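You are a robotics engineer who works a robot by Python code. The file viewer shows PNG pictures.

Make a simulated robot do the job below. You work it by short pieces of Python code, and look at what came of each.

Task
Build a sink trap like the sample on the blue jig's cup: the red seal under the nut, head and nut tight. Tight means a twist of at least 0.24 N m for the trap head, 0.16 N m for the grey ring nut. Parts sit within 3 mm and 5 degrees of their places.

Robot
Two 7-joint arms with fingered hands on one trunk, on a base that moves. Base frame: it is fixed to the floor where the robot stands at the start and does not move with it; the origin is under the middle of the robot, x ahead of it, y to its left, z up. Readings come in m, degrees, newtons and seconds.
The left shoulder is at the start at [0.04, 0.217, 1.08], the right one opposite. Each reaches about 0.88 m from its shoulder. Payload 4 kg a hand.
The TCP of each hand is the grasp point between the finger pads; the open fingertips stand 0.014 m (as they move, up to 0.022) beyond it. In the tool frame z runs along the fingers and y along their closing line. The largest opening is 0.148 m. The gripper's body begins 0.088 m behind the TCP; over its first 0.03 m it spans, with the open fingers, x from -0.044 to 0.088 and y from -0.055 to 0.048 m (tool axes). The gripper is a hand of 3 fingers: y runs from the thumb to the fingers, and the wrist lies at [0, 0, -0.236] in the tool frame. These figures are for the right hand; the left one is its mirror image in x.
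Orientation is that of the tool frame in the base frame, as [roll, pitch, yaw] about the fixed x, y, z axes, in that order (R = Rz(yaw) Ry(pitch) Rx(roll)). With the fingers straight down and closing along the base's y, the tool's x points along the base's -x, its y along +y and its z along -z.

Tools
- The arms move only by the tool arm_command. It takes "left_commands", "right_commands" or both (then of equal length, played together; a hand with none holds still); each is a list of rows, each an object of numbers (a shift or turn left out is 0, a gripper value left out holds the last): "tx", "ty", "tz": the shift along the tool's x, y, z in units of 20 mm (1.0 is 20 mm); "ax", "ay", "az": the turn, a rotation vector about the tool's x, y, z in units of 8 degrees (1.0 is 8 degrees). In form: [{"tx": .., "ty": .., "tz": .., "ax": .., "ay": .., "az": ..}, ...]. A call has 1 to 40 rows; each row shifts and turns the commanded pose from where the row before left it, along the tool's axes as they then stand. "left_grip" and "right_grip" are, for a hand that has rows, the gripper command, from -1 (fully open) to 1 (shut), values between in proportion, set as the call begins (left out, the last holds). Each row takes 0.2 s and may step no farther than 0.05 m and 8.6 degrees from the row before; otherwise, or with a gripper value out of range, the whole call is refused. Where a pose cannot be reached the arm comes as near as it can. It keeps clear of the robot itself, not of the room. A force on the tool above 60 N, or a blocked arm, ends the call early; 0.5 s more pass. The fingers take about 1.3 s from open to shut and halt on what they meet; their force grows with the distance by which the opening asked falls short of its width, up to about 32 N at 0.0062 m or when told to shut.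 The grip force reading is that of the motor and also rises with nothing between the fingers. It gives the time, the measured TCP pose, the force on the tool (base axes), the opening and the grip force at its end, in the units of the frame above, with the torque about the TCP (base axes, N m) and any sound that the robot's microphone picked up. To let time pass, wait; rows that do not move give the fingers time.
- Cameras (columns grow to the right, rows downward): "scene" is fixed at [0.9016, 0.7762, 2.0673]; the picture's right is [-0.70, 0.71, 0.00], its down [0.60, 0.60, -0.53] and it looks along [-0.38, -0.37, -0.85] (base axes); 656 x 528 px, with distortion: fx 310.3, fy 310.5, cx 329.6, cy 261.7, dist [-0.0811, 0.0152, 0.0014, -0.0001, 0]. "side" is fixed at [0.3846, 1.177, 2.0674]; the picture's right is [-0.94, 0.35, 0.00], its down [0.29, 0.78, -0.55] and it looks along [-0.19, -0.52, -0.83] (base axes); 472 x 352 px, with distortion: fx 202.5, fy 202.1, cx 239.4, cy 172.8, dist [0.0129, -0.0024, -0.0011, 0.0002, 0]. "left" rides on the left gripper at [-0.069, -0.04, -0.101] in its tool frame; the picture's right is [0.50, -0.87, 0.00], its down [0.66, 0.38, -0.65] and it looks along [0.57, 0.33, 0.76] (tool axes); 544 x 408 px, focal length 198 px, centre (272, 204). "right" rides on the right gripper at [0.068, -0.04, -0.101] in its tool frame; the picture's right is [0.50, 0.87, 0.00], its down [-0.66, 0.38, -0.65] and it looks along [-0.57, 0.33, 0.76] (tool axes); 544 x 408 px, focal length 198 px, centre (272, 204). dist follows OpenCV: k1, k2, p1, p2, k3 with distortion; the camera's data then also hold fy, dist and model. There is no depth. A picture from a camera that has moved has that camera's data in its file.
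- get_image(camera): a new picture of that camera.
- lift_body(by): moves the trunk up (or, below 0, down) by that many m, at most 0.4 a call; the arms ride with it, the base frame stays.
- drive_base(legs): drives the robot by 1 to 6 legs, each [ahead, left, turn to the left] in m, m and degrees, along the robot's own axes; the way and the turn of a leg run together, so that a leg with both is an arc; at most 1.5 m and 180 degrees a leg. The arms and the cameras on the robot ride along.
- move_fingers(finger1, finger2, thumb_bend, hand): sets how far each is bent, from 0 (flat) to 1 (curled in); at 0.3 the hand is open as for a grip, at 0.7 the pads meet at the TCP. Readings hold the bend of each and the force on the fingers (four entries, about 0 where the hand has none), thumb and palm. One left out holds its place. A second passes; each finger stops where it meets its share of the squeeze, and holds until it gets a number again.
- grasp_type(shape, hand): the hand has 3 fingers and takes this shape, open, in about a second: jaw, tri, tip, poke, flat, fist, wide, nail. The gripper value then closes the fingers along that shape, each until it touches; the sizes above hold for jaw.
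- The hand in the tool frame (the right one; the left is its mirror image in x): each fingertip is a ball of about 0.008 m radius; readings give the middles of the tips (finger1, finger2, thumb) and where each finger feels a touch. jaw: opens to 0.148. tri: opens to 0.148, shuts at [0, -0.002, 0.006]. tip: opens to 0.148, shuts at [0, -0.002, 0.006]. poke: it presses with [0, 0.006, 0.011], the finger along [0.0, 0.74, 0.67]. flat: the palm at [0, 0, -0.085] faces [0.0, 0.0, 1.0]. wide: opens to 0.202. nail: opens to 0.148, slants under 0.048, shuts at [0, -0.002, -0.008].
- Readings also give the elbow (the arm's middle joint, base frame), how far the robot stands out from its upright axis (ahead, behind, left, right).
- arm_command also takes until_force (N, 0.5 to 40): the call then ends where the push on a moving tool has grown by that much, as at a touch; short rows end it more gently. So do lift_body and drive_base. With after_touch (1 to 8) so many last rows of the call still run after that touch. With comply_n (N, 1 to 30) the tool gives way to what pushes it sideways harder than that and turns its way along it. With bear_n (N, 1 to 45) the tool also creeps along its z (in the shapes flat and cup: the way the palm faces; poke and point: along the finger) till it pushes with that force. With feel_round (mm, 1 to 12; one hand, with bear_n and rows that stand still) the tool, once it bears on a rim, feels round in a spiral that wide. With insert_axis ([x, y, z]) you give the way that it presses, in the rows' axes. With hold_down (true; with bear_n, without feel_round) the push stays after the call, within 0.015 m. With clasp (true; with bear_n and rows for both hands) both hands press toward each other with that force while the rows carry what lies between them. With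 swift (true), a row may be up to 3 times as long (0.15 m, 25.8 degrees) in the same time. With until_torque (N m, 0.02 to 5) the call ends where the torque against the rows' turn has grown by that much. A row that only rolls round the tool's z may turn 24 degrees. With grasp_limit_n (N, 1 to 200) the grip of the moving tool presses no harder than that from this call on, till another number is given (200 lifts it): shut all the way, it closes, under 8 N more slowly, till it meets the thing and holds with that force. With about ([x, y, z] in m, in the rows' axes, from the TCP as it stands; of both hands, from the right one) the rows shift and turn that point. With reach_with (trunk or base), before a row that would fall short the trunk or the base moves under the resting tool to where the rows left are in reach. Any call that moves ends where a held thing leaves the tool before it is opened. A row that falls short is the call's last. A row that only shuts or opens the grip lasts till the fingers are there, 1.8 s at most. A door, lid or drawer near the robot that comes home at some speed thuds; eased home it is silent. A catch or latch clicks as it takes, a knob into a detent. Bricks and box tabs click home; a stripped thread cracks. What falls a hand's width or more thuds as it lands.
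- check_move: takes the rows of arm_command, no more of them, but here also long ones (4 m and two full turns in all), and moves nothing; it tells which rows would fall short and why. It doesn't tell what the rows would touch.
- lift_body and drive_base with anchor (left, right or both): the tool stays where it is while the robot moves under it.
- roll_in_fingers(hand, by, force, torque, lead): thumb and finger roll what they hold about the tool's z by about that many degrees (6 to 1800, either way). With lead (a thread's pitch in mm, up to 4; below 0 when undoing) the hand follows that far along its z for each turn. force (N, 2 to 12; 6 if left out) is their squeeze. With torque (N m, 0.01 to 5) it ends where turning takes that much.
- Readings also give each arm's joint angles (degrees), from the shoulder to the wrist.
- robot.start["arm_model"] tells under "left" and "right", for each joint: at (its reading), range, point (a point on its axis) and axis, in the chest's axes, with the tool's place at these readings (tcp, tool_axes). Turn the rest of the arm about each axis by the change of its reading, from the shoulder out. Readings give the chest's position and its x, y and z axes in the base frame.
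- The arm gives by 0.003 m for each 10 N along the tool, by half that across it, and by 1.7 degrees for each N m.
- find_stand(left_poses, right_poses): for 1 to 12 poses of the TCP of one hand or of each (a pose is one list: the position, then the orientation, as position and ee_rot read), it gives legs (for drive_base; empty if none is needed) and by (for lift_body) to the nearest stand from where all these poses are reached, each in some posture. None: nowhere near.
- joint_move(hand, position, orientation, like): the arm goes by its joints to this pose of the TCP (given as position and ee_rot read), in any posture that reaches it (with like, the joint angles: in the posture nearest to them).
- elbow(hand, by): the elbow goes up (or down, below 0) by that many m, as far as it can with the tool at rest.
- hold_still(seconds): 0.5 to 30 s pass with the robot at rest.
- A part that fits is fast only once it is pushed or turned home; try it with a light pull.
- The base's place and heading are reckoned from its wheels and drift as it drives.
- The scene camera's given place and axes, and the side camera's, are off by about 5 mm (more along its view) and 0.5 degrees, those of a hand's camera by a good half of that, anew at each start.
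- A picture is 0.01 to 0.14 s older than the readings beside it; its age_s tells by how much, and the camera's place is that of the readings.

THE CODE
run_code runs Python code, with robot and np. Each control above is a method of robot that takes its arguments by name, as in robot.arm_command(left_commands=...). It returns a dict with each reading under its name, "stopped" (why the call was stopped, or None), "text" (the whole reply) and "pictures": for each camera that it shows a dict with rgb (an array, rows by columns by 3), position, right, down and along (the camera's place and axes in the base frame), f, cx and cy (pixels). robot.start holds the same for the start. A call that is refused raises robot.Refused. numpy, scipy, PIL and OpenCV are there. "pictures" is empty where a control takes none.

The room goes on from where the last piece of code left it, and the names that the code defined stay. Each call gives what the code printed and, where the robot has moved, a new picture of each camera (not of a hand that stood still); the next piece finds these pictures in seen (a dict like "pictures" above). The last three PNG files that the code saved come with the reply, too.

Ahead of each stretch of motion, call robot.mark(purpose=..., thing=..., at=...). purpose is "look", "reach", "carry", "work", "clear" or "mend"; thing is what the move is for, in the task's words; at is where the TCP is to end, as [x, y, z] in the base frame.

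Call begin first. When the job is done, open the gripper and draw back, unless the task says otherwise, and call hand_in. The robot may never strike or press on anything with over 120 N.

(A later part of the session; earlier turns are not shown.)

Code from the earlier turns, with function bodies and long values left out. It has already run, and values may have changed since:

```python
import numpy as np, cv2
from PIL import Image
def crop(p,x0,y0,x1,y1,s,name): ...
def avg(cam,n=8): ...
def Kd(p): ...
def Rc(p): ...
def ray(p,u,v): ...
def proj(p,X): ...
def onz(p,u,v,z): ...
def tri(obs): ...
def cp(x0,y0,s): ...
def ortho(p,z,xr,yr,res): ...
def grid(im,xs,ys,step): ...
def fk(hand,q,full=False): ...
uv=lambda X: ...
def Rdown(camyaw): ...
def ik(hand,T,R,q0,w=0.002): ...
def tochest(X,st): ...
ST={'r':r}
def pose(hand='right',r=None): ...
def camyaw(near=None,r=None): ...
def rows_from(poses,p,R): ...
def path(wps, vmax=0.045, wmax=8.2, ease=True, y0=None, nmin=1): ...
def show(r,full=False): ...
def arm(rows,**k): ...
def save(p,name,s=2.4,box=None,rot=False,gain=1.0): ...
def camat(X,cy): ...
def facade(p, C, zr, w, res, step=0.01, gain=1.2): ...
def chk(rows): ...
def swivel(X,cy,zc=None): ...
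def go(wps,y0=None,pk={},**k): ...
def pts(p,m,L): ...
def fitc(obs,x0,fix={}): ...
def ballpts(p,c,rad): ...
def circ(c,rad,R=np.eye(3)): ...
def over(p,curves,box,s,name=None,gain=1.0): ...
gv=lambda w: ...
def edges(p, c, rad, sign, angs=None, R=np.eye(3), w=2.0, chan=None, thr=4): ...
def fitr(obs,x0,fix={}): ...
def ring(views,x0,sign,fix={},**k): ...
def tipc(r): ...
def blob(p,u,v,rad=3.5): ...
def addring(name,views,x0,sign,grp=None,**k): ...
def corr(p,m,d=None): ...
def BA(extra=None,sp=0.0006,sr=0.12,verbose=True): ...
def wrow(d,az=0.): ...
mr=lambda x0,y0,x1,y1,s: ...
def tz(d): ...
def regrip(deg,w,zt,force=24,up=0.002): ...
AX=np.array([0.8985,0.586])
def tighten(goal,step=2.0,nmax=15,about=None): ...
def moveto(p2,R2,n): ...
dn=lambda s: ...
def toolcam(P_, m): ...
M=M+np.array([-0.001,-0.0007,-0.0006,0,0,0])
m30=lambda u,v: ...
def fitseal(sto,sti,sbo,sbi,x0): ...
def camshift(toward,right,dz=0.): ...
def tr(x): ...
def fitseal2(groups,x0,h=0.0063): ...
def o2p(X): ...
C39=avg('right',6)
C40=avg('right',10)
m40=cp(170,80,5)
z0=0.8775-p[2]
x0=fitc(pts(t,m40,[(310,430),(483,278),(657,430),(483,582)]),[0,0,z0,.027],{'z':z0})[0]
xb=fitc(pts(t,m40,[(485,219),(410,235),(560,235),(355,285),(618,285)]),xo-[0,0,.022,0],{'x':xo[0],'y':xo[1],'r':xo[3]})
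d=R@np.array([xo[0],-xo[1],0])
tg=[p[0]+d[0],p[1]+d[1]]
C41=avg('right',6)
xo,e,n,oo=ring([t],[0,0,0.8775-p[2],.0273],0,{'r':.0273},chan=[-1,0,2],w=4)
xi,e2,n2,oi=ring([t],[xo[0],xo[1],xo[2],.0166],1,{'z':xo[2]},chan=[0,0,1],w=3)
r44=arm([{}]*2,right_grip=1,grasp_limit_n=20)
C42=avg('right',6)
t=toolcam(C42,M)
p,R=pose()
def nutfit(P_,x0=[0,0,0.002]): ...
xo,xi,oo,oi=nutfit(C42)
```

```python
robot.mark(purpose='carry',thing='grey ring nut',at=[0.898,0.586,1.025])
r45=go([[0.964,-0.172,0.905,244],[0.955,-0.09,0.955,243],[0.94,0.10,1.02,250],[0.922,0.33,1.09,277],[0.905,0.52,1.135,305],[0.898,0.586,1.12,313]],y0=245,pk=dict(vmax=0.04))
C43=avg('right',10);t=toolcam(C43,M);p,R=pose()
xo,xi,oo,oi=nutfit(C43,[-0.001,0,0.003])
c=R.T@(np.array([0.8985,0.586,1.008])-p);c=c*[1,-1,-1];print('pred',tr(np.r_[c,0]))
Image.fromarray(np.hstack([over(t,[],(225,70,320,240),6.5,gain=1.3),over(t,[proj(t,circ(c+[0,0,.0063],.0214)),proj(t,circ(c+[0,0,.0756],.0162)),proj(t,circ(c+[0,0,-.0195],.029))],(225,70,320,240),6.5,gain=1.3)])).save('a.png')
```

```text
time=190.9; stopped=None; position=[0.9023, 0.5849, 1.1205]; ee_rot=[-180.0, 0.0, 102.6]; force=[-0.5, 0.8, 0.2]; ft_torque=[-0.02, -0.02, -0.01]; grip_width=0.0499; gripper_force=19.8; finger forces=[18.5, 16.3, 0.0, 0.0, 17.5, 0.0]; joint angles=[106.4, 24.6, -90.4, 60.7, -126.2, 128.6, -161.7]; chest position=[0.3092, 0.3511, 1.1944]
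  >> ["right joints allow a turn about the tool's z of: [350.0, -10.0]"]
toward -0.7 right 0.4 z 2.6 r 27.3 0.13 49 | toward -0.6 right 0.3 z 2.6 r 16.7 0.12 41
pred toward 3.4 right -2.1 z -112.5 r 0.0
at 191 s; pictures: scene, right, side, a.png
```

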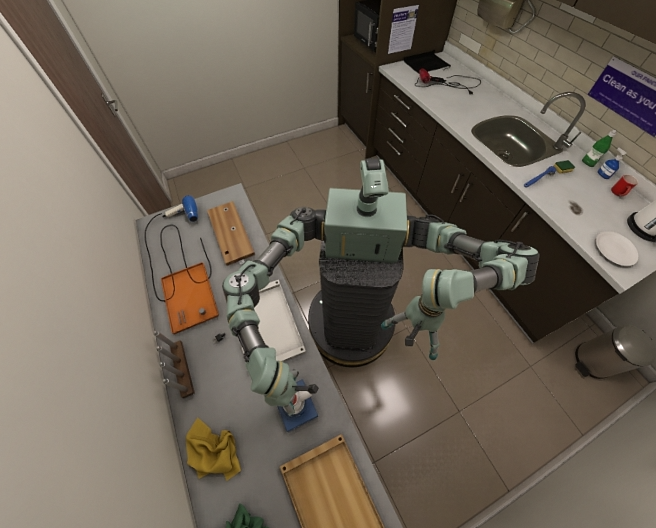

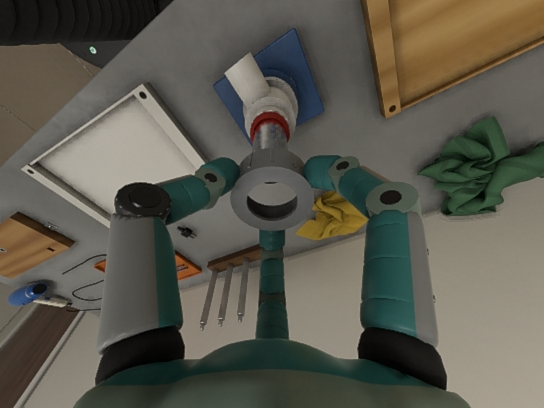

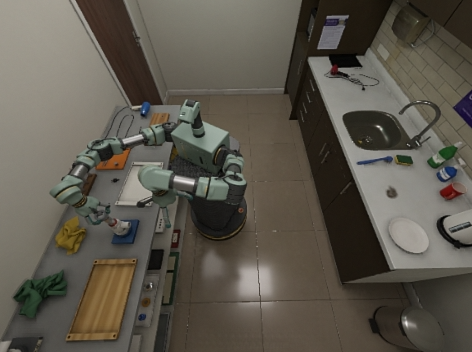

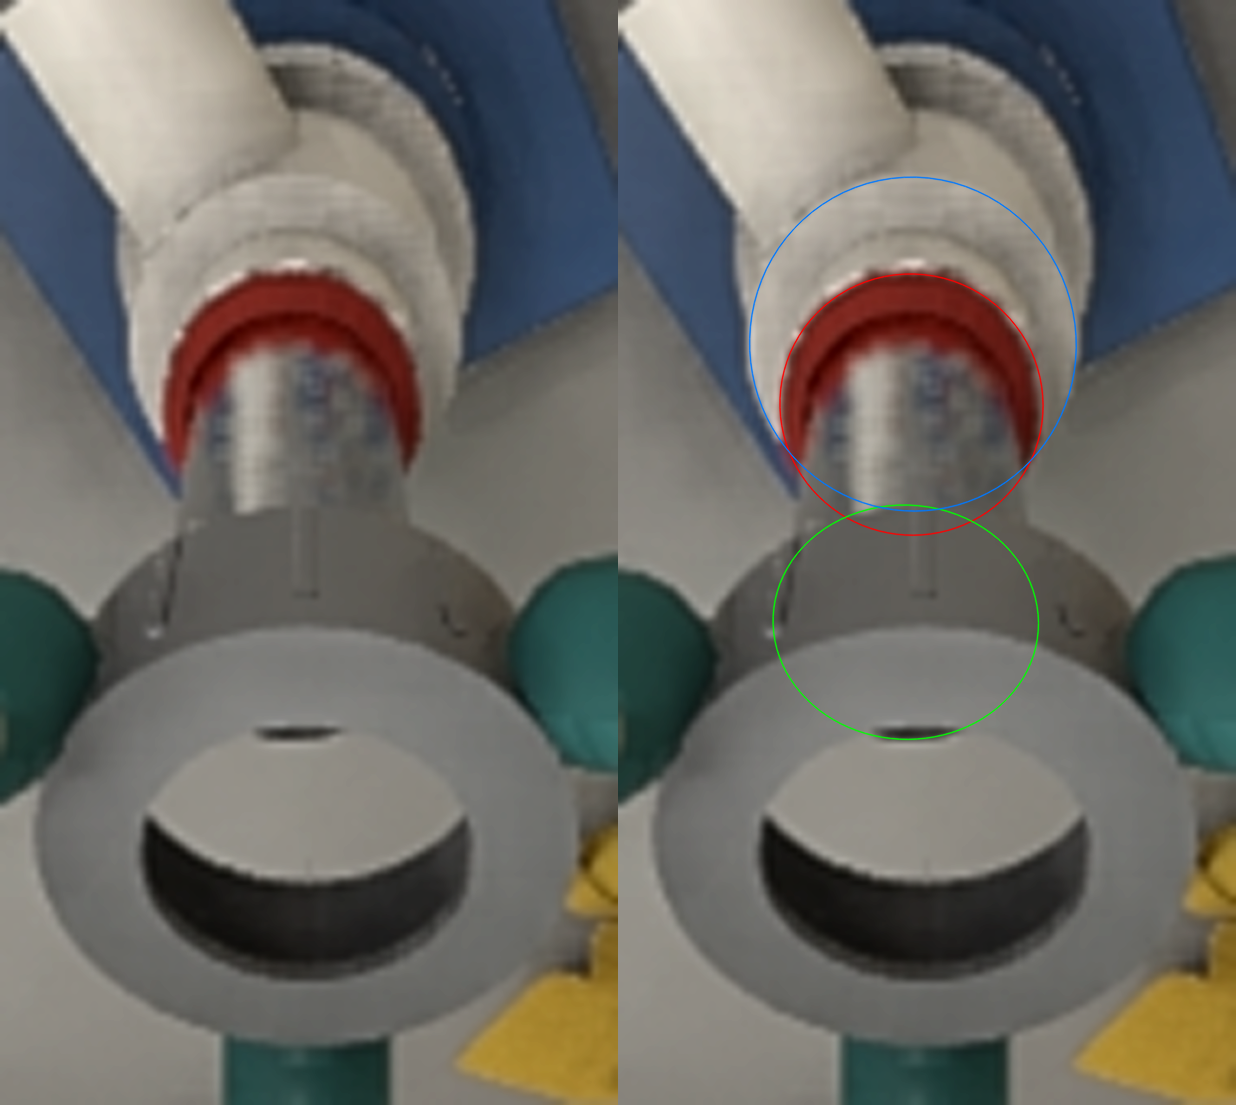

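```python
r46=arm([camshift(0.0025,-0.0015,0.004),camshift(0.0016,-0.001,0.006)]+[tz(0.005)]*3+[tz(0.004)],until_force=3)
C44=avg('right',10);t=toolcam(C44,M);p,R=pose();zp=1.0836-p[2];print(zp)
xo,xi,oo,oi=nutfit(C44,[-0.001,0,0.003])
Image.fromarray(np.hstack([over(t,[],(235,160,310,235),9,gain=1.4),over(t,[proj(t,circ([xo[0],xo[1],zp],.0162)),proj(t,circ([xo[0],xo[1],zp],.0131))],(235,160,310,235),9,gain=1.4)])).save('a.png')
```

```text
time=192.6; stopped=None; position=[0.8952, 0.5879, 1.0914]; ee_rot=[-179.9, 0.0, 102.6]; force=[-0.3, 0.4, -0.3]; ft_torque=[0.01, 0.01, -0.02]; grip_width=0.0499; gripper_force=19.5; finger forces=[18.0, 16.5, 0.0, 0.0, 17.9, 0.0]; joint angles=[102.5, 25.6, -87.5, 64.5, -128.3, 127.1, -158.0]; chest position=[0.3095, 0.3504, 1.1929]
  >> ["right joints allow a turn about the tool's z of: [350.0, -10.0]"]
-0.007800000000000029
toward -0.7 right 0.3 z 2.6 r 27.3 0.13 46 | toward -0.7 right 0.2 z 2.6 r 16.7 0.09 57
at 193 s; pictures: scene, right, side, a.png
```

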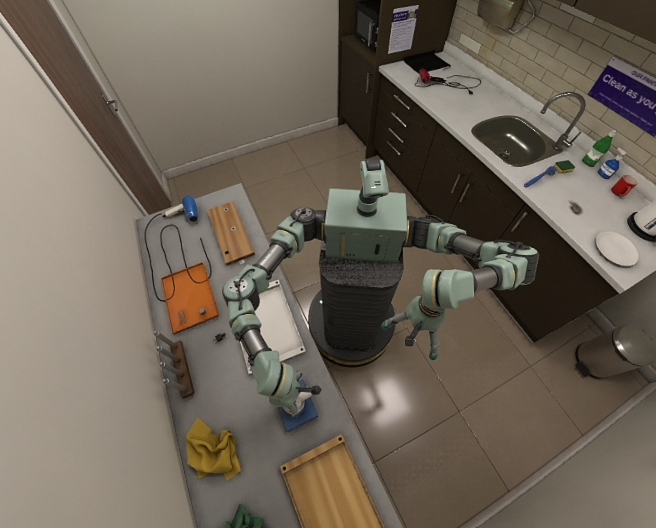

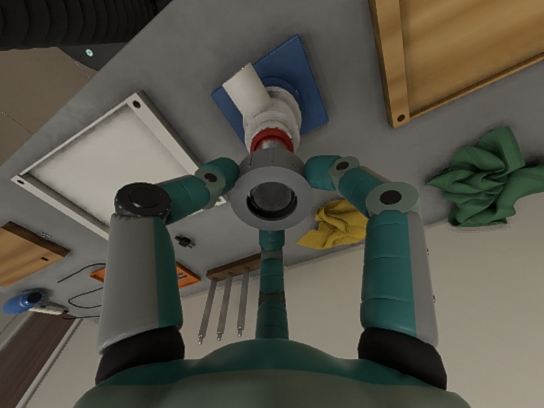

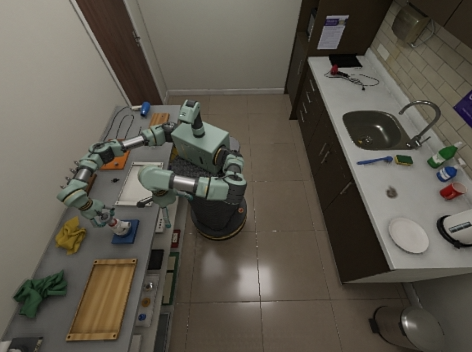

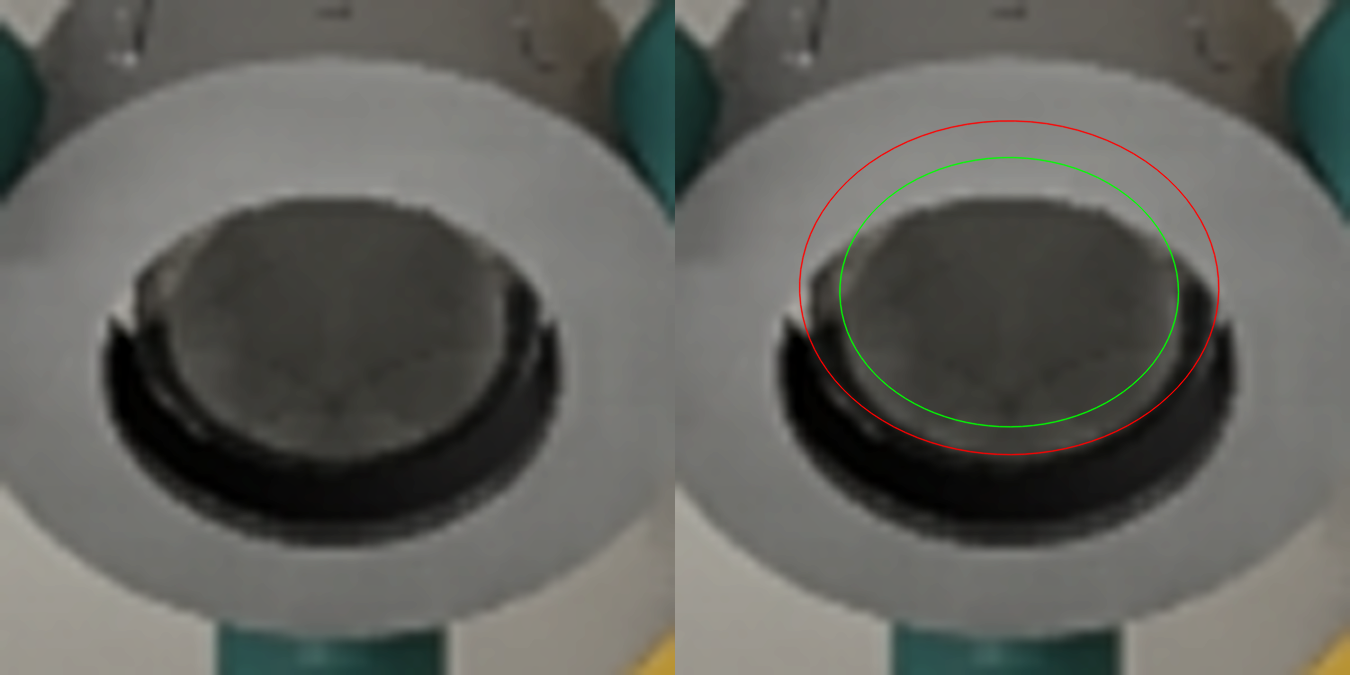

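```python
m44=cp(235,160,9)
pi44=pts(t,m44,[(168,320),(195,395),(250,442),(336,461),(420,444),(480,393),(505,320),(185,255),(490,258)])
xp=fitc(pi44,[0,0,zp,.0131],{'z':zp});print(tr(xp[0]),xp[1],tr(fitc(pi44,[0,0,zp,.0131],{'r':.0131})[0]))
def sealfit(P_,p,R):
    t=toolcam(P_,M);c=R.T@(np.array([0.8985,0.586,1.008])-p);c=c*[1,-1,-1]
    x,e,n,o=ring([t],[c[0],c[1],c[2],.0214],0,{'z':c[2],'r':.0214},angs=np.arange(-25,86,5),w=3,chan=[1,-2,1]);print('pred',tr(np.r_[c,0]),'| seal foot',tr(x),e,n);return x
sealfit(C43,*pose('right',r45));sealfit(C44,p,R)
d=xp[0][:2]-xi[:2];d[1]*=-1;print(d)
r47=arm([dict(tx=d[0]*0.4/0.02,ty=d[1]*0.4/0.02)]*2)
C45=avg('right',10);t=toolcam(C45,M);p,R=pose();zp=1.0836-p[2];print(zp)
sealfit(C45,p,R)
Image.fromarray(np.hstack([over(t,[],(235,160,310,235),9,gain=1.6),over(t,[proj(t,circ([xo[0],xo[1],zp],.0162)),proj(t,circ([xo[0],xo[1],zp],.0131))],(235,160,310,235),9,gain=1.6)])).save('a.png')
```

```text
toward -4.0 right 0.5 z -7.8 r 13.5 0.25 toward -1.4 right 0.5 z -4.6 r 13.1
pred toward 3.4 right -2.1 z -112.5 r 0.0 | seal foot toward 1.7 right -2.2 z -112.5 r 21.4 0.17 23
pred toward -3.7 right 1.3 z -83.4 r 0.0 | seal foot toward -4.2 right -0.2 z -83.4 r 21.4 0.27 23
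[-0.0027  0.0019]
time=193.5; stopped=None; position=[0.8987, 0.5865, 1.0919]; ee_rot=[-180.0, 0.0, 102.6]; force=[0.0, 0.5, -0.1]; ft_torque=[0.03, -0.04, -0.01]; grip_width=0.0499; gripper_force=20.0; finger forces=[18.0, 16.5, 0.1, 0.0, 18.0, 0.0]; joint angles=[102.6, 25.8, -87.7, 64.3, -128.2, 127.0, -158.4]; chest position=[0.3095, 0.3503, 1.1929]
  >> ["right joints allow a turn about the tool's z of: [350.0, -10.0]"]
-0.008300000000000196
pred toward -0.2 right -0.5 z -83.9 r 0.0 | seal foot toward -1.7 right -0.7 z -83.9 r 21.4 0.12 22
at 193 s; pictures: scene, side, a.png
```

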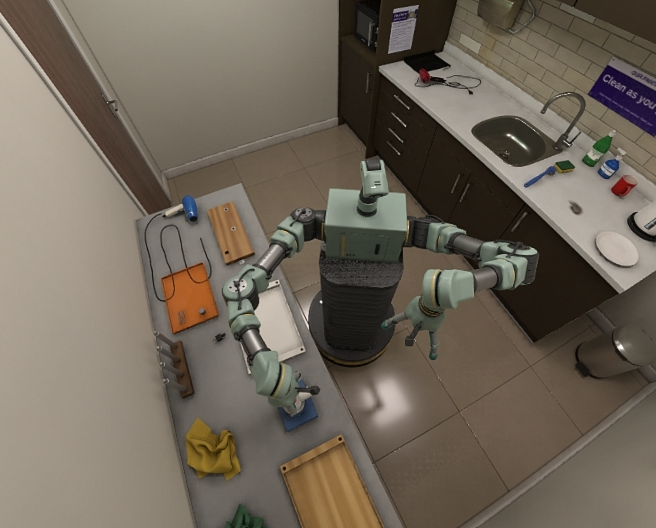

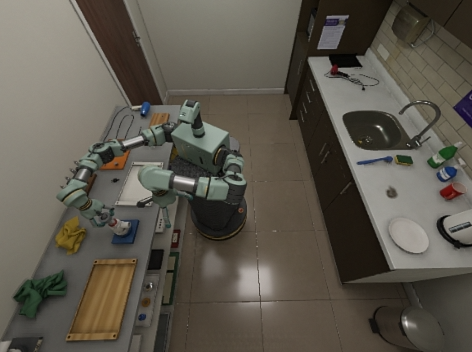

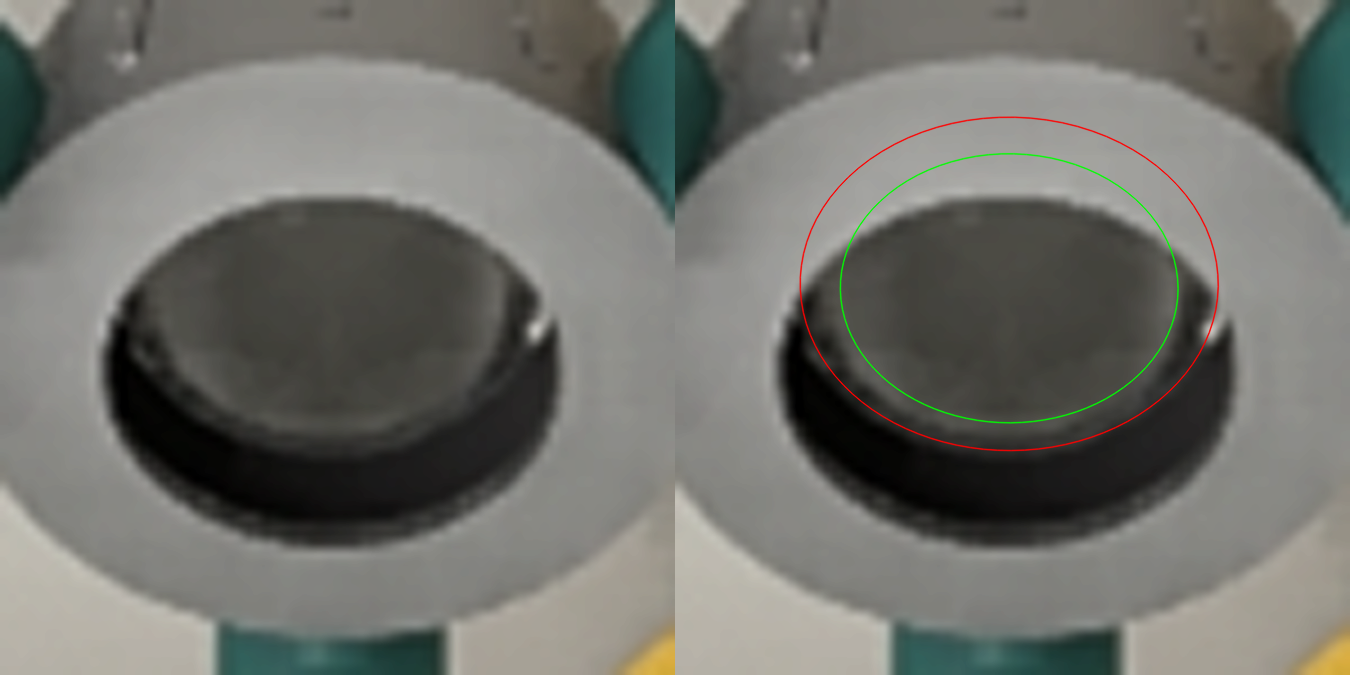

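```python
r48=arm([camshift(-0.0003,-0.0003,0.001)]+[tz(0.001)]*10+[tz(0.0025)]+[tz(0.004)]*9+[tz(0.0025)]+[tz(0.0012)]*18,until_force=4)
print(r48['right_fingertips'],r48.get('right_touch'))
C46=avg('right',6)
over(C46,[],(205,85,340,300),5,'a.png',1.3);
```

```text
time=201.2; stopped=stopped in row 36 (right hand): the force on the tool changed by as much as was asked; the commanded pose now lies on the row's line, as far along as the tool got; position=[0.8977, 0.5855, 1.0269]; ee_rot=[-180.0, 0.0, 102.6]; force=[0.6, 2.1, 2.1]; ft_torque=[0.0, -0.07, 0.0]; grip_width=0.0498; gripper_force=19.8; finger forces=[18.8, 16.7, 0.0, 0.1, 17.2, 0.0]; joint angles=[95.6, 27.7, -86.4, 69.2, -128.7, 120.1, -151.8]; chest position=[0.3095, 0.3506, 1.1929]
  >> ["right joints allow a turn about the tool's z of: [340.0, -20.0]", "stopped in row 36 (right hand): the force on the tool changed by as much as was asked; the commanded pose now lies on the row's line, as far along as the tool got"]
[[0.0275, 0.0165, 0.0058], [-0.0276, 0.0156, 0.0056], [-0.0001, -0.0313, 0.0051]] [[0.024, 0.0149, 0.0058], [-0.0232, 0.0144, 0.0052], [0.0012, -0.0256, 0.0049]]
at 201 s; pictures: scene, right, side, a.png
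```

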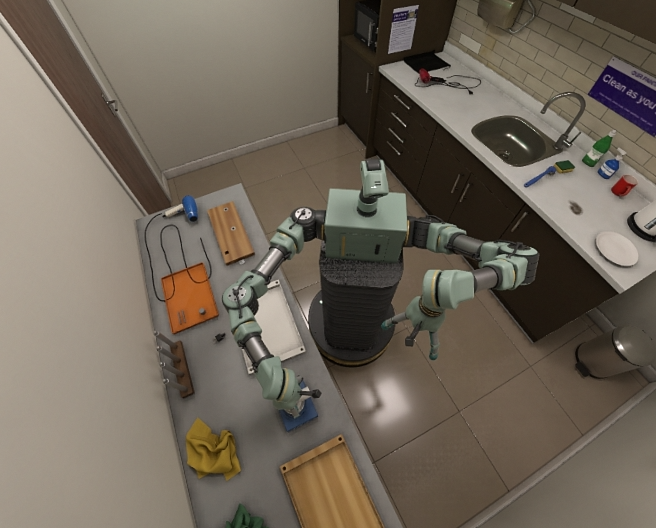

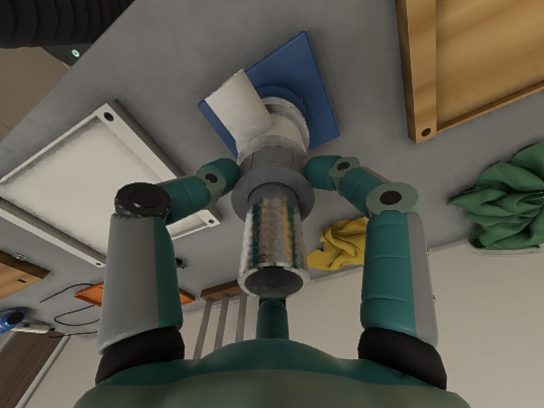

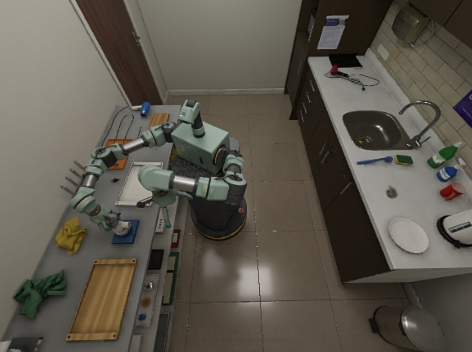

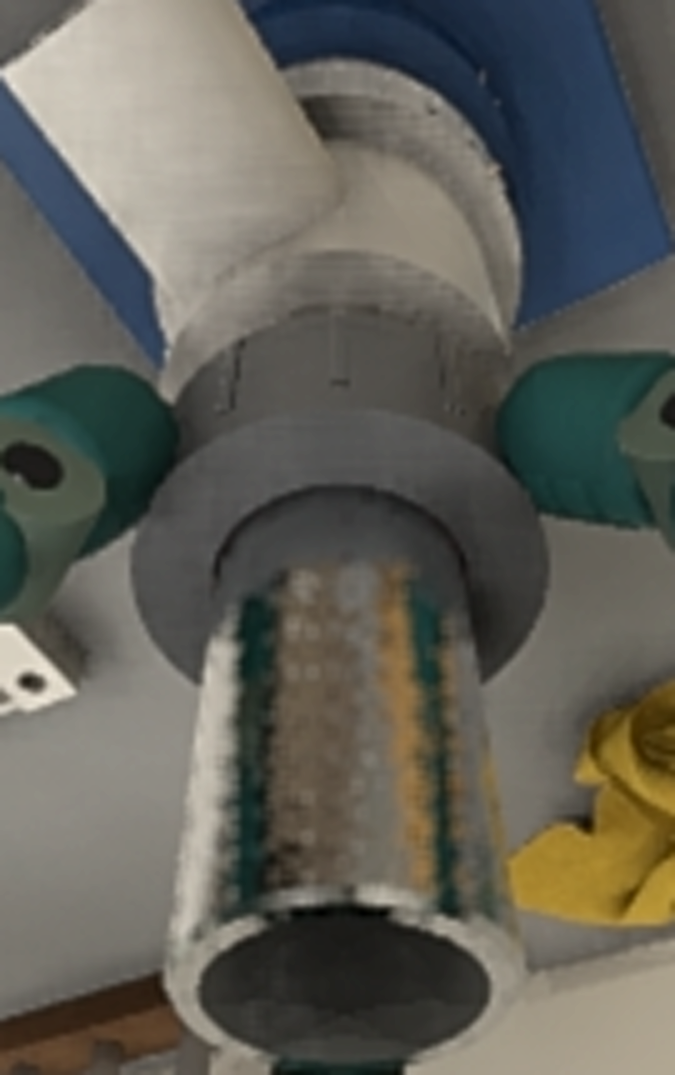

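```python
robot.mark(purpose='work',thing='grey ring nut',at=[0.8985,0.586,1.018])
r49=arm([wrow([0.0002,0.0006,0],4)]+[dict(az=1.04)]*38,bear_n=5,until_torque=0.13,about=[-0.0003,0.0006,0])
print(r49['right_fingertips'],r49.get('right_touch'))
C47=avg('right',4)
over(C47,[],(205,85,340,310),5,'a.png',1.3);
```

```text
time=209.6; stopped=None; position=[0.8969, 0.5852, 1.0246]; ee_rot=[179.8, 0.1, 143.0]; force=[1.3, 2.4, 4.9]; ft_torque=[0.02, -0.02, 0.03]; grip_width=0.0509; gripper_force=20.0; finger forces=[20.5, 16.0, 0.0, 0.0, 18.3, 0.0]; joint angles=[83.0, 24.5, -60.6, 69.4, -165.0, 145.7, 148.7]; chest position=[0.3092, 0.3504, 1.1929]
  >> ["right joints allow a turn about the tool's z of: [20.0, -340.0]"]
[[0.0277, 0.0157, 0.0047], [-0.0276, 0.0156, 0.0056], [-0.0001, -0.0313, 0.0051]] [[0.0233, 0.0133, 0.0051], [-0.0231, 0.0135, 0.0053], [0.0001, -0.0262, 0.0057]]
at 210 s; pictures: scene, right, side, a.png
```

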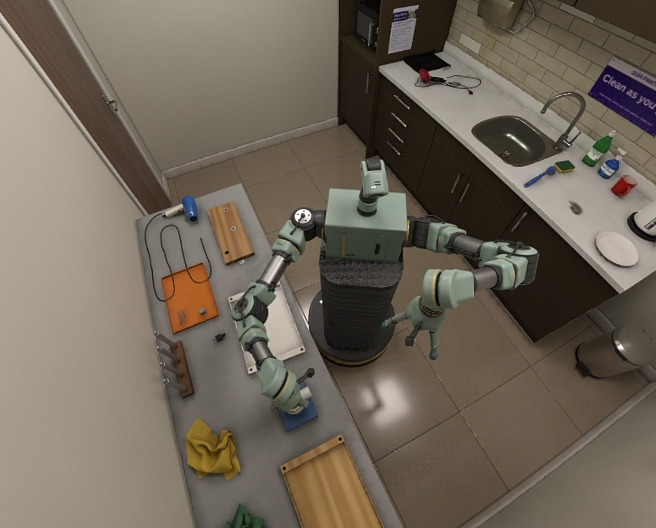

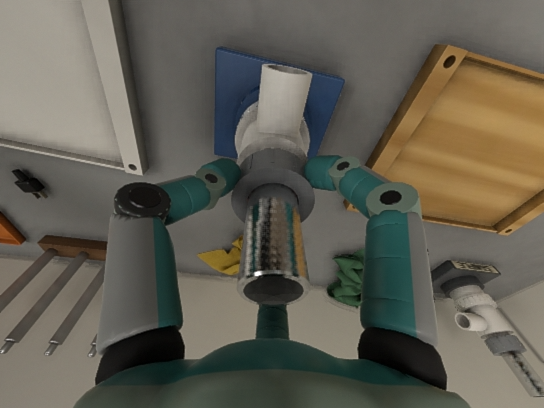

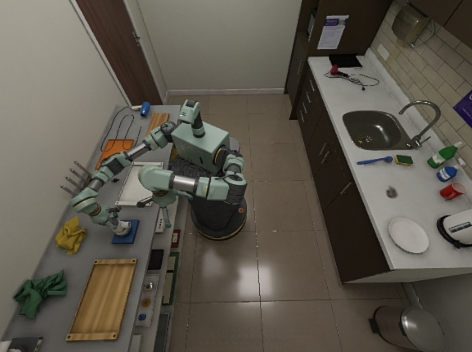

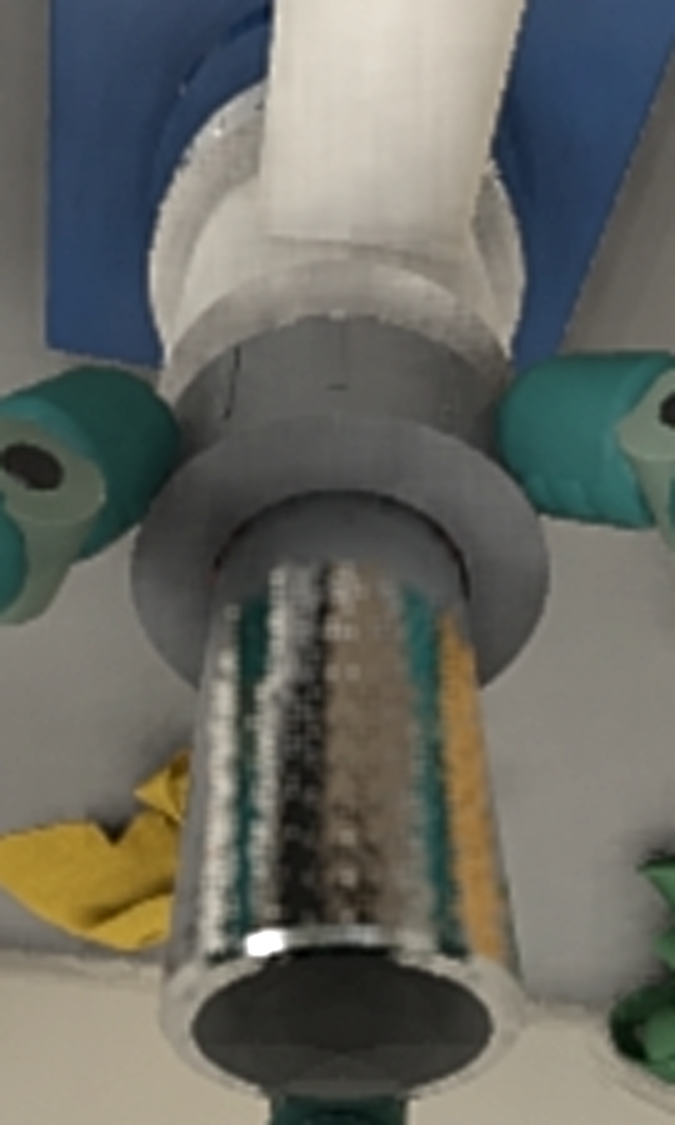

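```python
def regrip2(deg,w,zt,force=20,up=0.004):
    arm([{}],right_grip=gv(w))
    n=int(np.ceil((deg-4)/23.5))
    back=[dict(tz=-up/0.02,az=-0.5)]+[dict(az=-(deg-4)/n/8)]*n
    c=chk(back)
    if 'every row' not in c: print(c);return None
    r=arm(back)
    p,R=pose();tilt=np.degrees(np.arccos(-R[2,2]))
    if tilt>1.0 or np.linalg.norm(p[:2]-AX)>0.003 or abs(p[2]-zt)>0.0035:
        cy=camyaw();go([[AX[0],AX[1],zt,cy]],y0=cy)
    r=arm([{}]*2,right_grip=1,grasp_limit_n=force)
    print(r['right_fingertips'],r.get('right_touch'),tipc(r))
    return r
def nutturn(r,rows):
    T=np.array(r['right_touch'])[:,:2];ct=np.linalg.solve(2*(T[1:]-T[0]),(T[1:]**2).sum(1)-(T[0]**2).sum())
    c=(ct+tipc(r)[0])/2;print('about',c)
    return arm(rows,bear_n=5,until_torque=0.13,about=[float(c[0]),float(c[1]),0.])
AX=np.array([0.898,0.586])
r=regrip2(333,0.068,1.0235)
if r is not None and 0.046<r['right_grip_width']<0.056:
    r50=nutturn(r,[dict(az=0.6)]+[dict(az=1.04)]*39)
C48=avg('right',4)
over(C48,[],(205,85,340,320),5,'a.png',1.3);
```

```text
time=211.6; stopped=None; position=[0.8972, 0.5854, 1.0244]; ee_rot=[179.9, 0.1, 143.0]; force=[0.4, -0.3, -0.7]; ft_torque=[-0.01, -0.04, 0.03]; grip_width=0.0675; gripper_force=0.1; finger forces=[0.1, 0.0, 0.0, 0.0, 0.1, 0.0]; joint angles=[83.0, 24.4, -60.7, 69.2, -164.9, 145.6, 148.7]; chest position=[0.3095, 0.3503, 1.1929]
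  >> ["right joints allow a turn about the tool's z of: [20.0, -340.0]"]
time=215.2; stopped=None; position=[0.8964, 0.5852, 1.0261]; ee_rot=[-180.0, 0.1, 115.5]; force=[-0.3, 0.1, 0.0]; ft_torque=[0.01, 0.03, 0.0]; grip_width=0.0687; gripper_force=0.0; finger forces=[0.1, 0.0, 0.0, 0.1, 0.0, 0.0]; joint angles=[105.8, 26.5, -107.9, 69.2, -105.2, 102.8, -157.8]; chest position=[0.3086, 0.3506, 1.1952]
  >> ["right joints allow a turn about the tool's z of: [350.0, -10.0]"]
time=216.8; stopped=None; position=[0.8964, 0.5853, 1.0258]; ee_rot=[-180.0, 0.2, 115.4]; force=[-0.3, 1.4, 0.8]; ft_torque=[0.0, 0.01, 0.0]; grip_width=0.0492; gripper_force=19.8; finger forces=[17.4, 16.7, 0.0, 0.0, 17.1, 0.0]; joint angles=[105.8, 26.5, -107.9, 69.2, -105.2, 102.8, -157.7]; chest position=[0.3088, 0.3509, 1.1952]
  >> ["right joints allow a turn about the tool's z of: [350.0, -10.0]"]
[[0.0286, 0.0162, 0.0055], [-0.0282, 0.0149, 0.0045], [0.0003, -0.0302, 0.0053]] [[0.024, 0.0136, 0.0053], [-0.0239, 0.0132, 0.0046], [-0.0003, -0.0249, 0.0048]] (array([0.00052168, 0.00149507]), np.float64(0.031695849928700906))
about [0.00033454 0.0016157 ]
time=225.4; stopped=None; position=[0.8968, 0.5847, 1.023]; ee_rot=[179.7, 0.1, 146.5]; force=[-1.3, -0.6, 5.5]; ft_torque=[-0.02, 0.01, 0.02]; grip_width=0.0491; gripper_force=19.7; finger forces=[18.1, 18.4, 0.0, 0.0, 19.3, 0.1]; joint angles=[90.8, 27.3, -78.1, 69.3, -138.9, 126.7, 160.2]; chest position=[0.3083, 0.3499, 1.1953]
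  >> ["right joints allow a turn about the tool's z of: [20.0, -340.0]"]
at 225 s; pictures: scene, right, side, a.png
```

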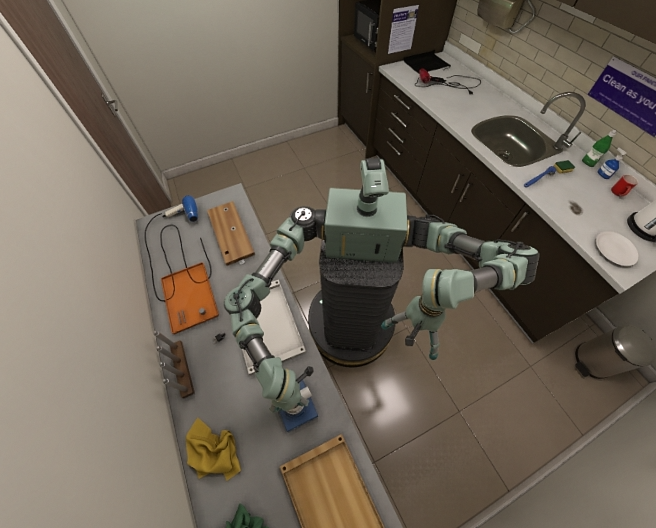

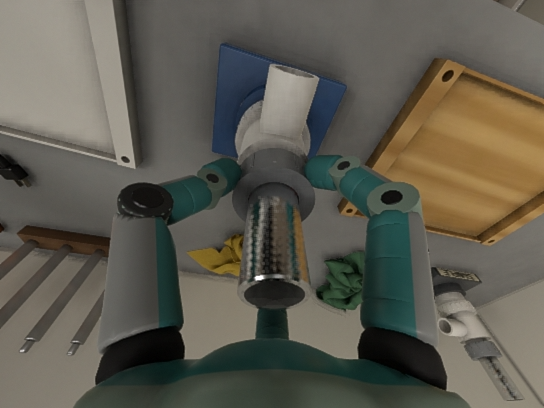

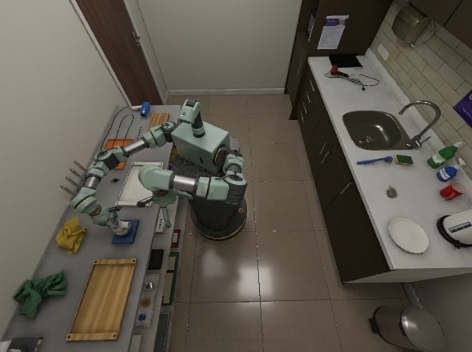

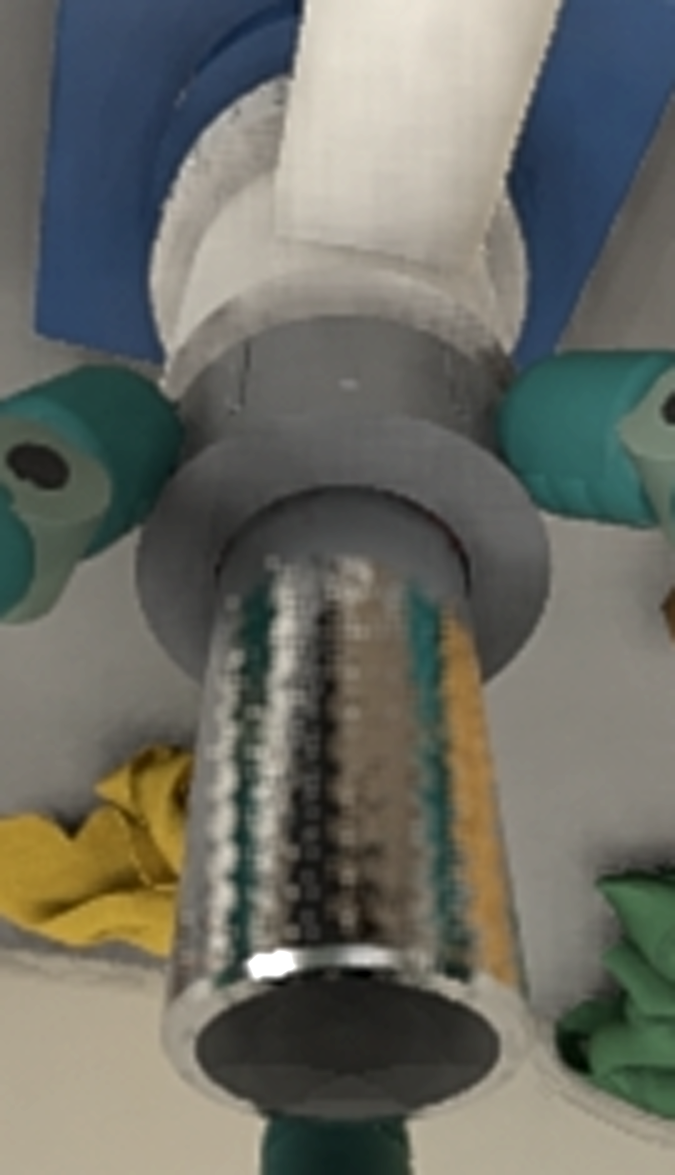

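```python
r=regrip2(329,0.068,1.0215,up=0.003)
if r is not None and 0.046<r['right_grip_width']<0.056:
    r51=nutturn(r,[dict(az=0.6)]+[dict(az=1.04)]*39)
C49=avg('right',4)
over(C49,[],(205,85,340,325),5,'a.png',1.3);
```

```text
time=227.8; stopped=None; position=[0.8972, 0.5849, 1.0228]; ee_rot=[179.8, 0.1, 146.5]; force=[-0.4, -0.7, 0.3]; ft_torque=[0.0, 0.01, 0.02]; grip_width=0.0683; gripper_force=0.0; finger forces=[0.1, 0.0, 0.0, 0.0, 0.0, 0.0]; joint angles=[90.9, 27.3, -78.2, 69.4, -138.9, 126.8, 160.3]; chest position=[0.3086, 0.3506, 1.1946]
  >> ["right joints allow a turn about the tool's z of: [20.0, -340.0]"]
time=231.4; stopped=None; position=[0.8977, 0.5856, 1.022]; ee_rot=[-179.9, 0.1, 115.6]; force=[-0.1, -0.3, 0.5]; ft_torque=[0.0, -0.02, 0.01]; grip_width=0.0689; gripper_force=0.1; finger forces=[0.1, 0.0, 0.0, 0.0, 0.1, 0.0]; joint angles=[106.3, 26.0, -110.4, 68.9, -102.7, 100.3, -157.3]; chest position=[0.3095, 0.3506, 1.1972]
  >> ["right joints allow a turn about the tool's z of: [350.0, -10.0]"]
time=233.0; stopped=None; position=[0.898, 0.5862, 1.0207]; ee_rot=[-179.8, 0.1, 115.5]; force=[-0.8, -0.2, 0.4]; ft_torque=[0.03, -0.02, 0.02]; grip_width=0.0493; gripper_force=19.8; finger forces=[17.1, 16.3, 0.0, 0.1, 16.8, 0.0]; joint angles=[106.3, 26.1, -110.4, 69.0, -102.7, 100.3, -157.2]; chest position=[0.3095, 0.3508, 1.1972]
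  >> ["right joints allow a turn about the tool's z of: [350.0, -10.0]"]
[[0.0278, 0.0165, 0.0047], [-0.0275, 0.0157, 0.005], [0.0003, -0.0308, 0.0054]] [[0.0238, 0.0136, 0.0051], [-0.0224, 0.0145, 0.0051], [-0.0008, -0.026, 0.0047]] (array([0.0003713 , 0.00080273]), np.float64(0.03160281379237898))
about [0.00040533 0.00073687]
time=241.6; stopped=None; position=[0.8987, 0.5842, 1.0182]; ee_rot=[180.0, 0.0, 146.1]; force=[1.7, 0.7, 4.3]; ft_torque=[-0.02, 0.05, 0.04]; grip_width=0.0501; gripper_force=19.9; finger forces=[18.7, 18.0, 0.1, 0.0, 18.8, 0.0]; joint angles=[92.7, 27.7, -83.4, 69.3, -132.4, 121.2, 163.9]; chest position=[0.3093, 0.3505, 1.1972]
  >> ["right joints allow a turn about the tool's z of: [20.0, -340.0]"]
at 242 s; pictures: scene, right, side, a.png
```

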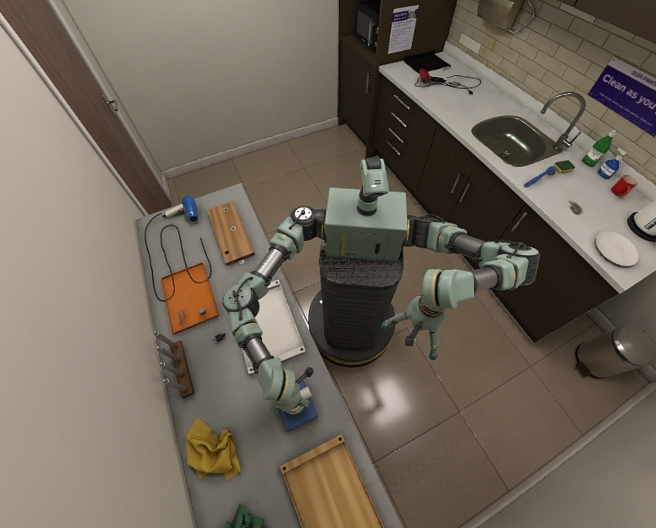

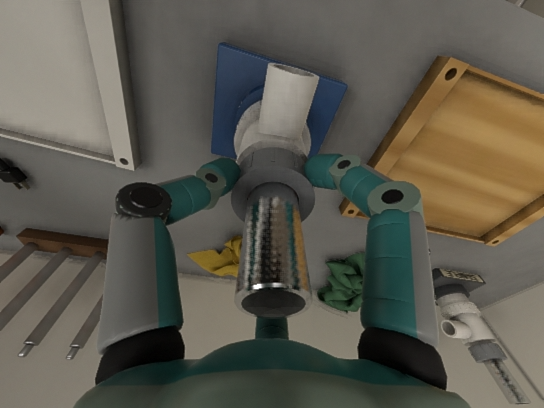

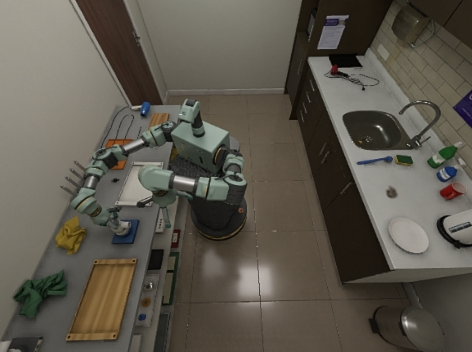

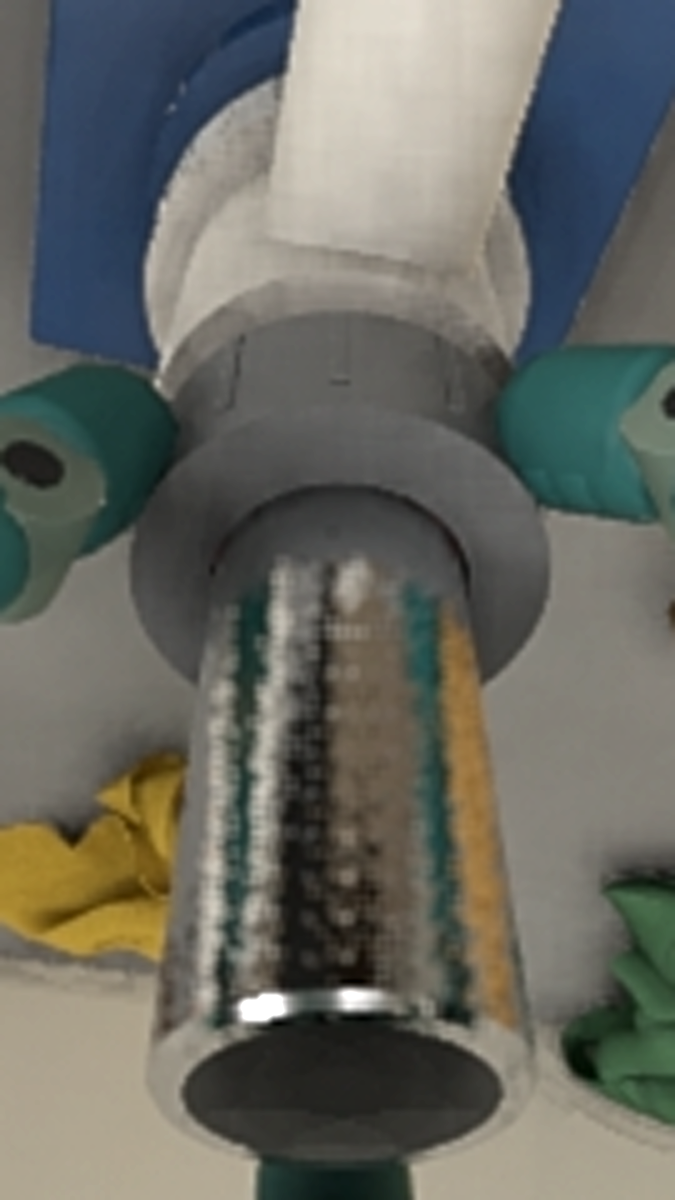

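```python
r=regrip2(190,0.068,1.018,up=0.002)
if r is not None and 0.046<r['right_grip_width']<0.056:
    r52=nutturn(r,[dict(az=0.6)]+[dict(az=1.0)]*8+[dict(az=0.6)]*24)
C50=avg('right',4)
over(C50,[],(205,85,340,325),5,'a.png',1.3);
```

```text
time=243.9; stopped=None; position=[0.8988, 0.5839, 1.0183]; ee_rot=[180.0, 0.1, 146.1]; force=[-0.3, 0.3, -0.4]; ft_torque=[-0.01, 0.02, -0.05]; grip_width=0.0687; gripper_force=0.1; finger forces=[0.0, 0.0, 0.1, 0.0, 0.0, 0.1]; joint angles=[92.8, 27.8, -83.4, 69.4, -132.4, 121.3, 164.0]; chest position=[0.3096, 0.3506, 1.1972]
  >> ["right joints allow a turn about the tool's z of: [20.0, -340.0]"]
time=246.3; stopped=None; position=[0.8982, 0.5854, 1.0175]; ee_rot=[-179.9, 0.1, -23.8]; force=[0.3, 0.8, 0.0]; ft_torque=[-0.02, -0.01, 0.01]; grip_width=0.0682; gripper_force=0.0; finger forces=[0.0, 0.1, 0.0, 0.0, 0.0, 0.1]; joint angles=[103.1, 27.1, -104.6, 69.3, -108.7, 103.8, -18.4]; chest position=[0.3095, 0.3506, 1.1972]
  >> ["right joints allow a turn about the tool's z of: [210.0, -150.0]"]
time=248.2; stopped=None; position=[0.8995, 0.5858, 1.0173]; ee_rot=[-179.8, 0.1, -23.9]; force=[0.1, -1.0, -0.9]; ft_torque=[0.04, 0.0, -0.06]; grip_width=0.048; gripper_force=20.1; finger forces=[17.4, 18.5, 0.0, 0.0, 18.4, 0.0]; joint angles=[103.0, 27.2, -104.6, 69.4, -108.7, 103.7, -18.3]; chest position=[0.3098, 0.3506, 1.1972]
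  >> ["right joints allow a turn about the tool's z of: [210.0, -150.0]"]
[[0.0258, 0.0154, 0.0057], [-0.029, 0.0156, 0.0054], [0.0001, -0.0319, 0.0057]] [[0.0227, 0.0118, 0.0061], [-0.0237, 0.0142, 0.0063], [-0.0013, -0.027, 0.0064]] (array([-0.00165771, -0.00031304]), np.float64(0.03163582738141837))
about [-0.00142148 -0.00028067]
time=254.1; stopped=stopped in row 27 (right hand): the torque grew by the amount asked; the commanded pose is now the measured one; position=[0.8956, 0.5863, 1.0157]; ee_rot=[-179.8, 0.3, -169.1]; force=[-0.4, -1.0, 1.5]; ft_torque=[-0.04, -0.06, -0.06]; grip_width=0.0485; gripper_force=20.3; finger forces=[16.9, 21.6, 0.1, 0.1, 21.9, 0.0]; joint angles=[96.7, 27.6, -92.1, 69.5, -122.6, 113.7, 123.6]; chest position=[0.309, 0.3504, 1.1972]
  >> ["right joints allow a turn about the tool's z of: [70.0, -300.0]", 'stopped in row 27 (right hand): the torque grew by the amount asked; the commanded pose is now the measured one']
at 254 s; pictures: scene, right, side, a.png
```

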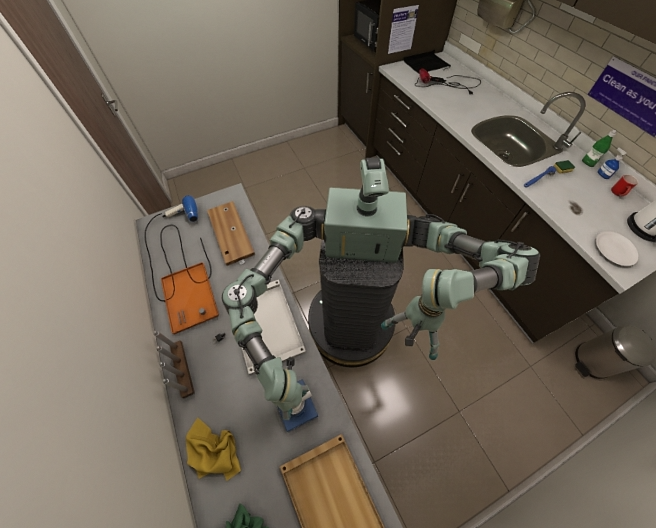

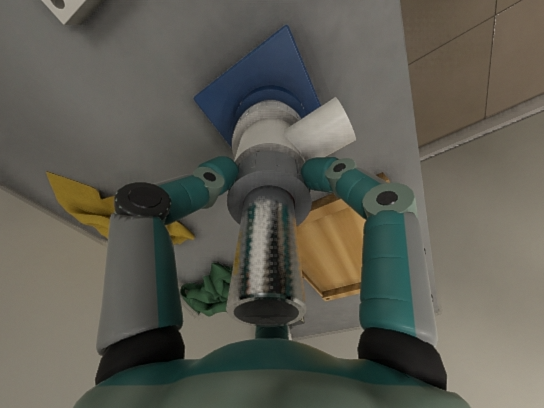

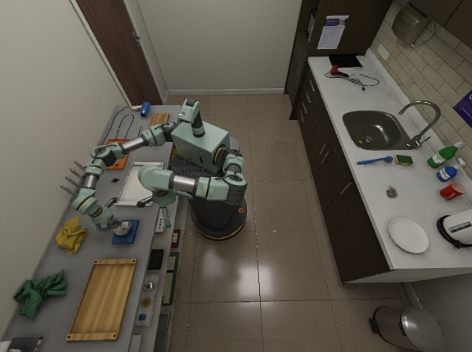

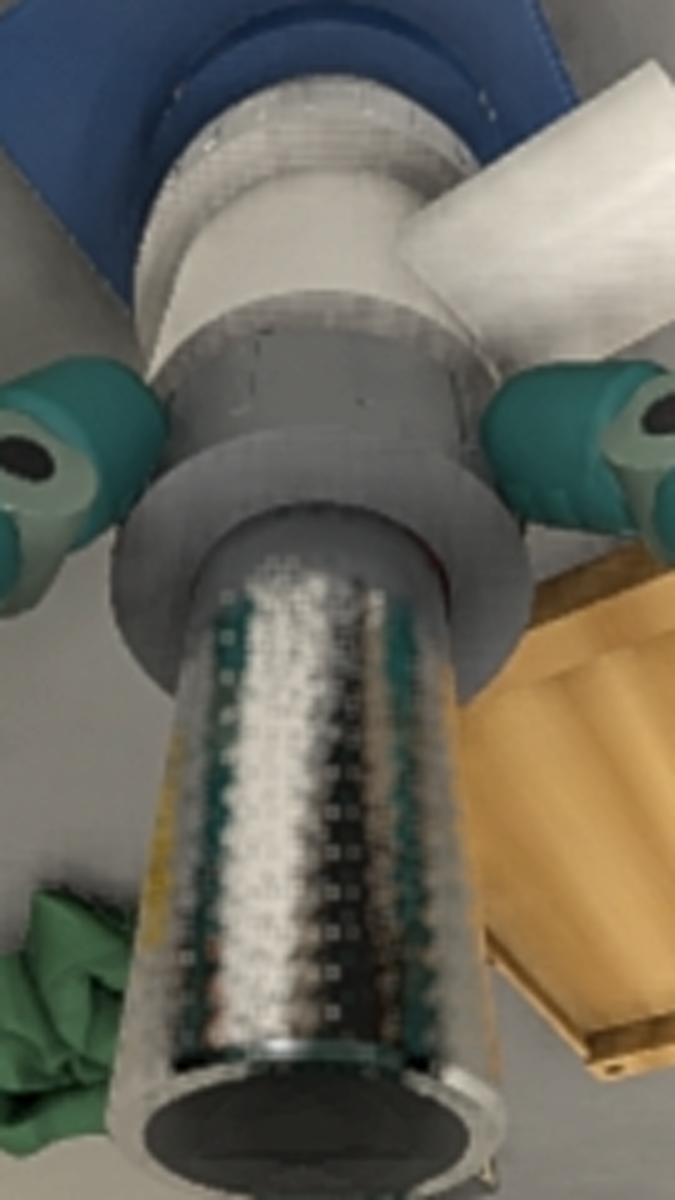

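```python
r53=tighten(0.25,step=3.0,nmax=10,about=[-0.0014,-0.0003,0.])
C51=avg('right',4)
Image.fromarray(np.hstack([over(C50,[],(200,60,370,230),4,gain=1.3),over(C51,[],(200,60,370,230),4,gain=1.3)])).save('a.png')
```

```text
(-171.6, 0.11, [-1.3, -0.6, 1.5]) 19.4 None []
(-174.3, 0.3, [-0.1, -1.2, 2.9]) 20.0 None []
at 256 s; pictures: scene, right, side, a.png
```

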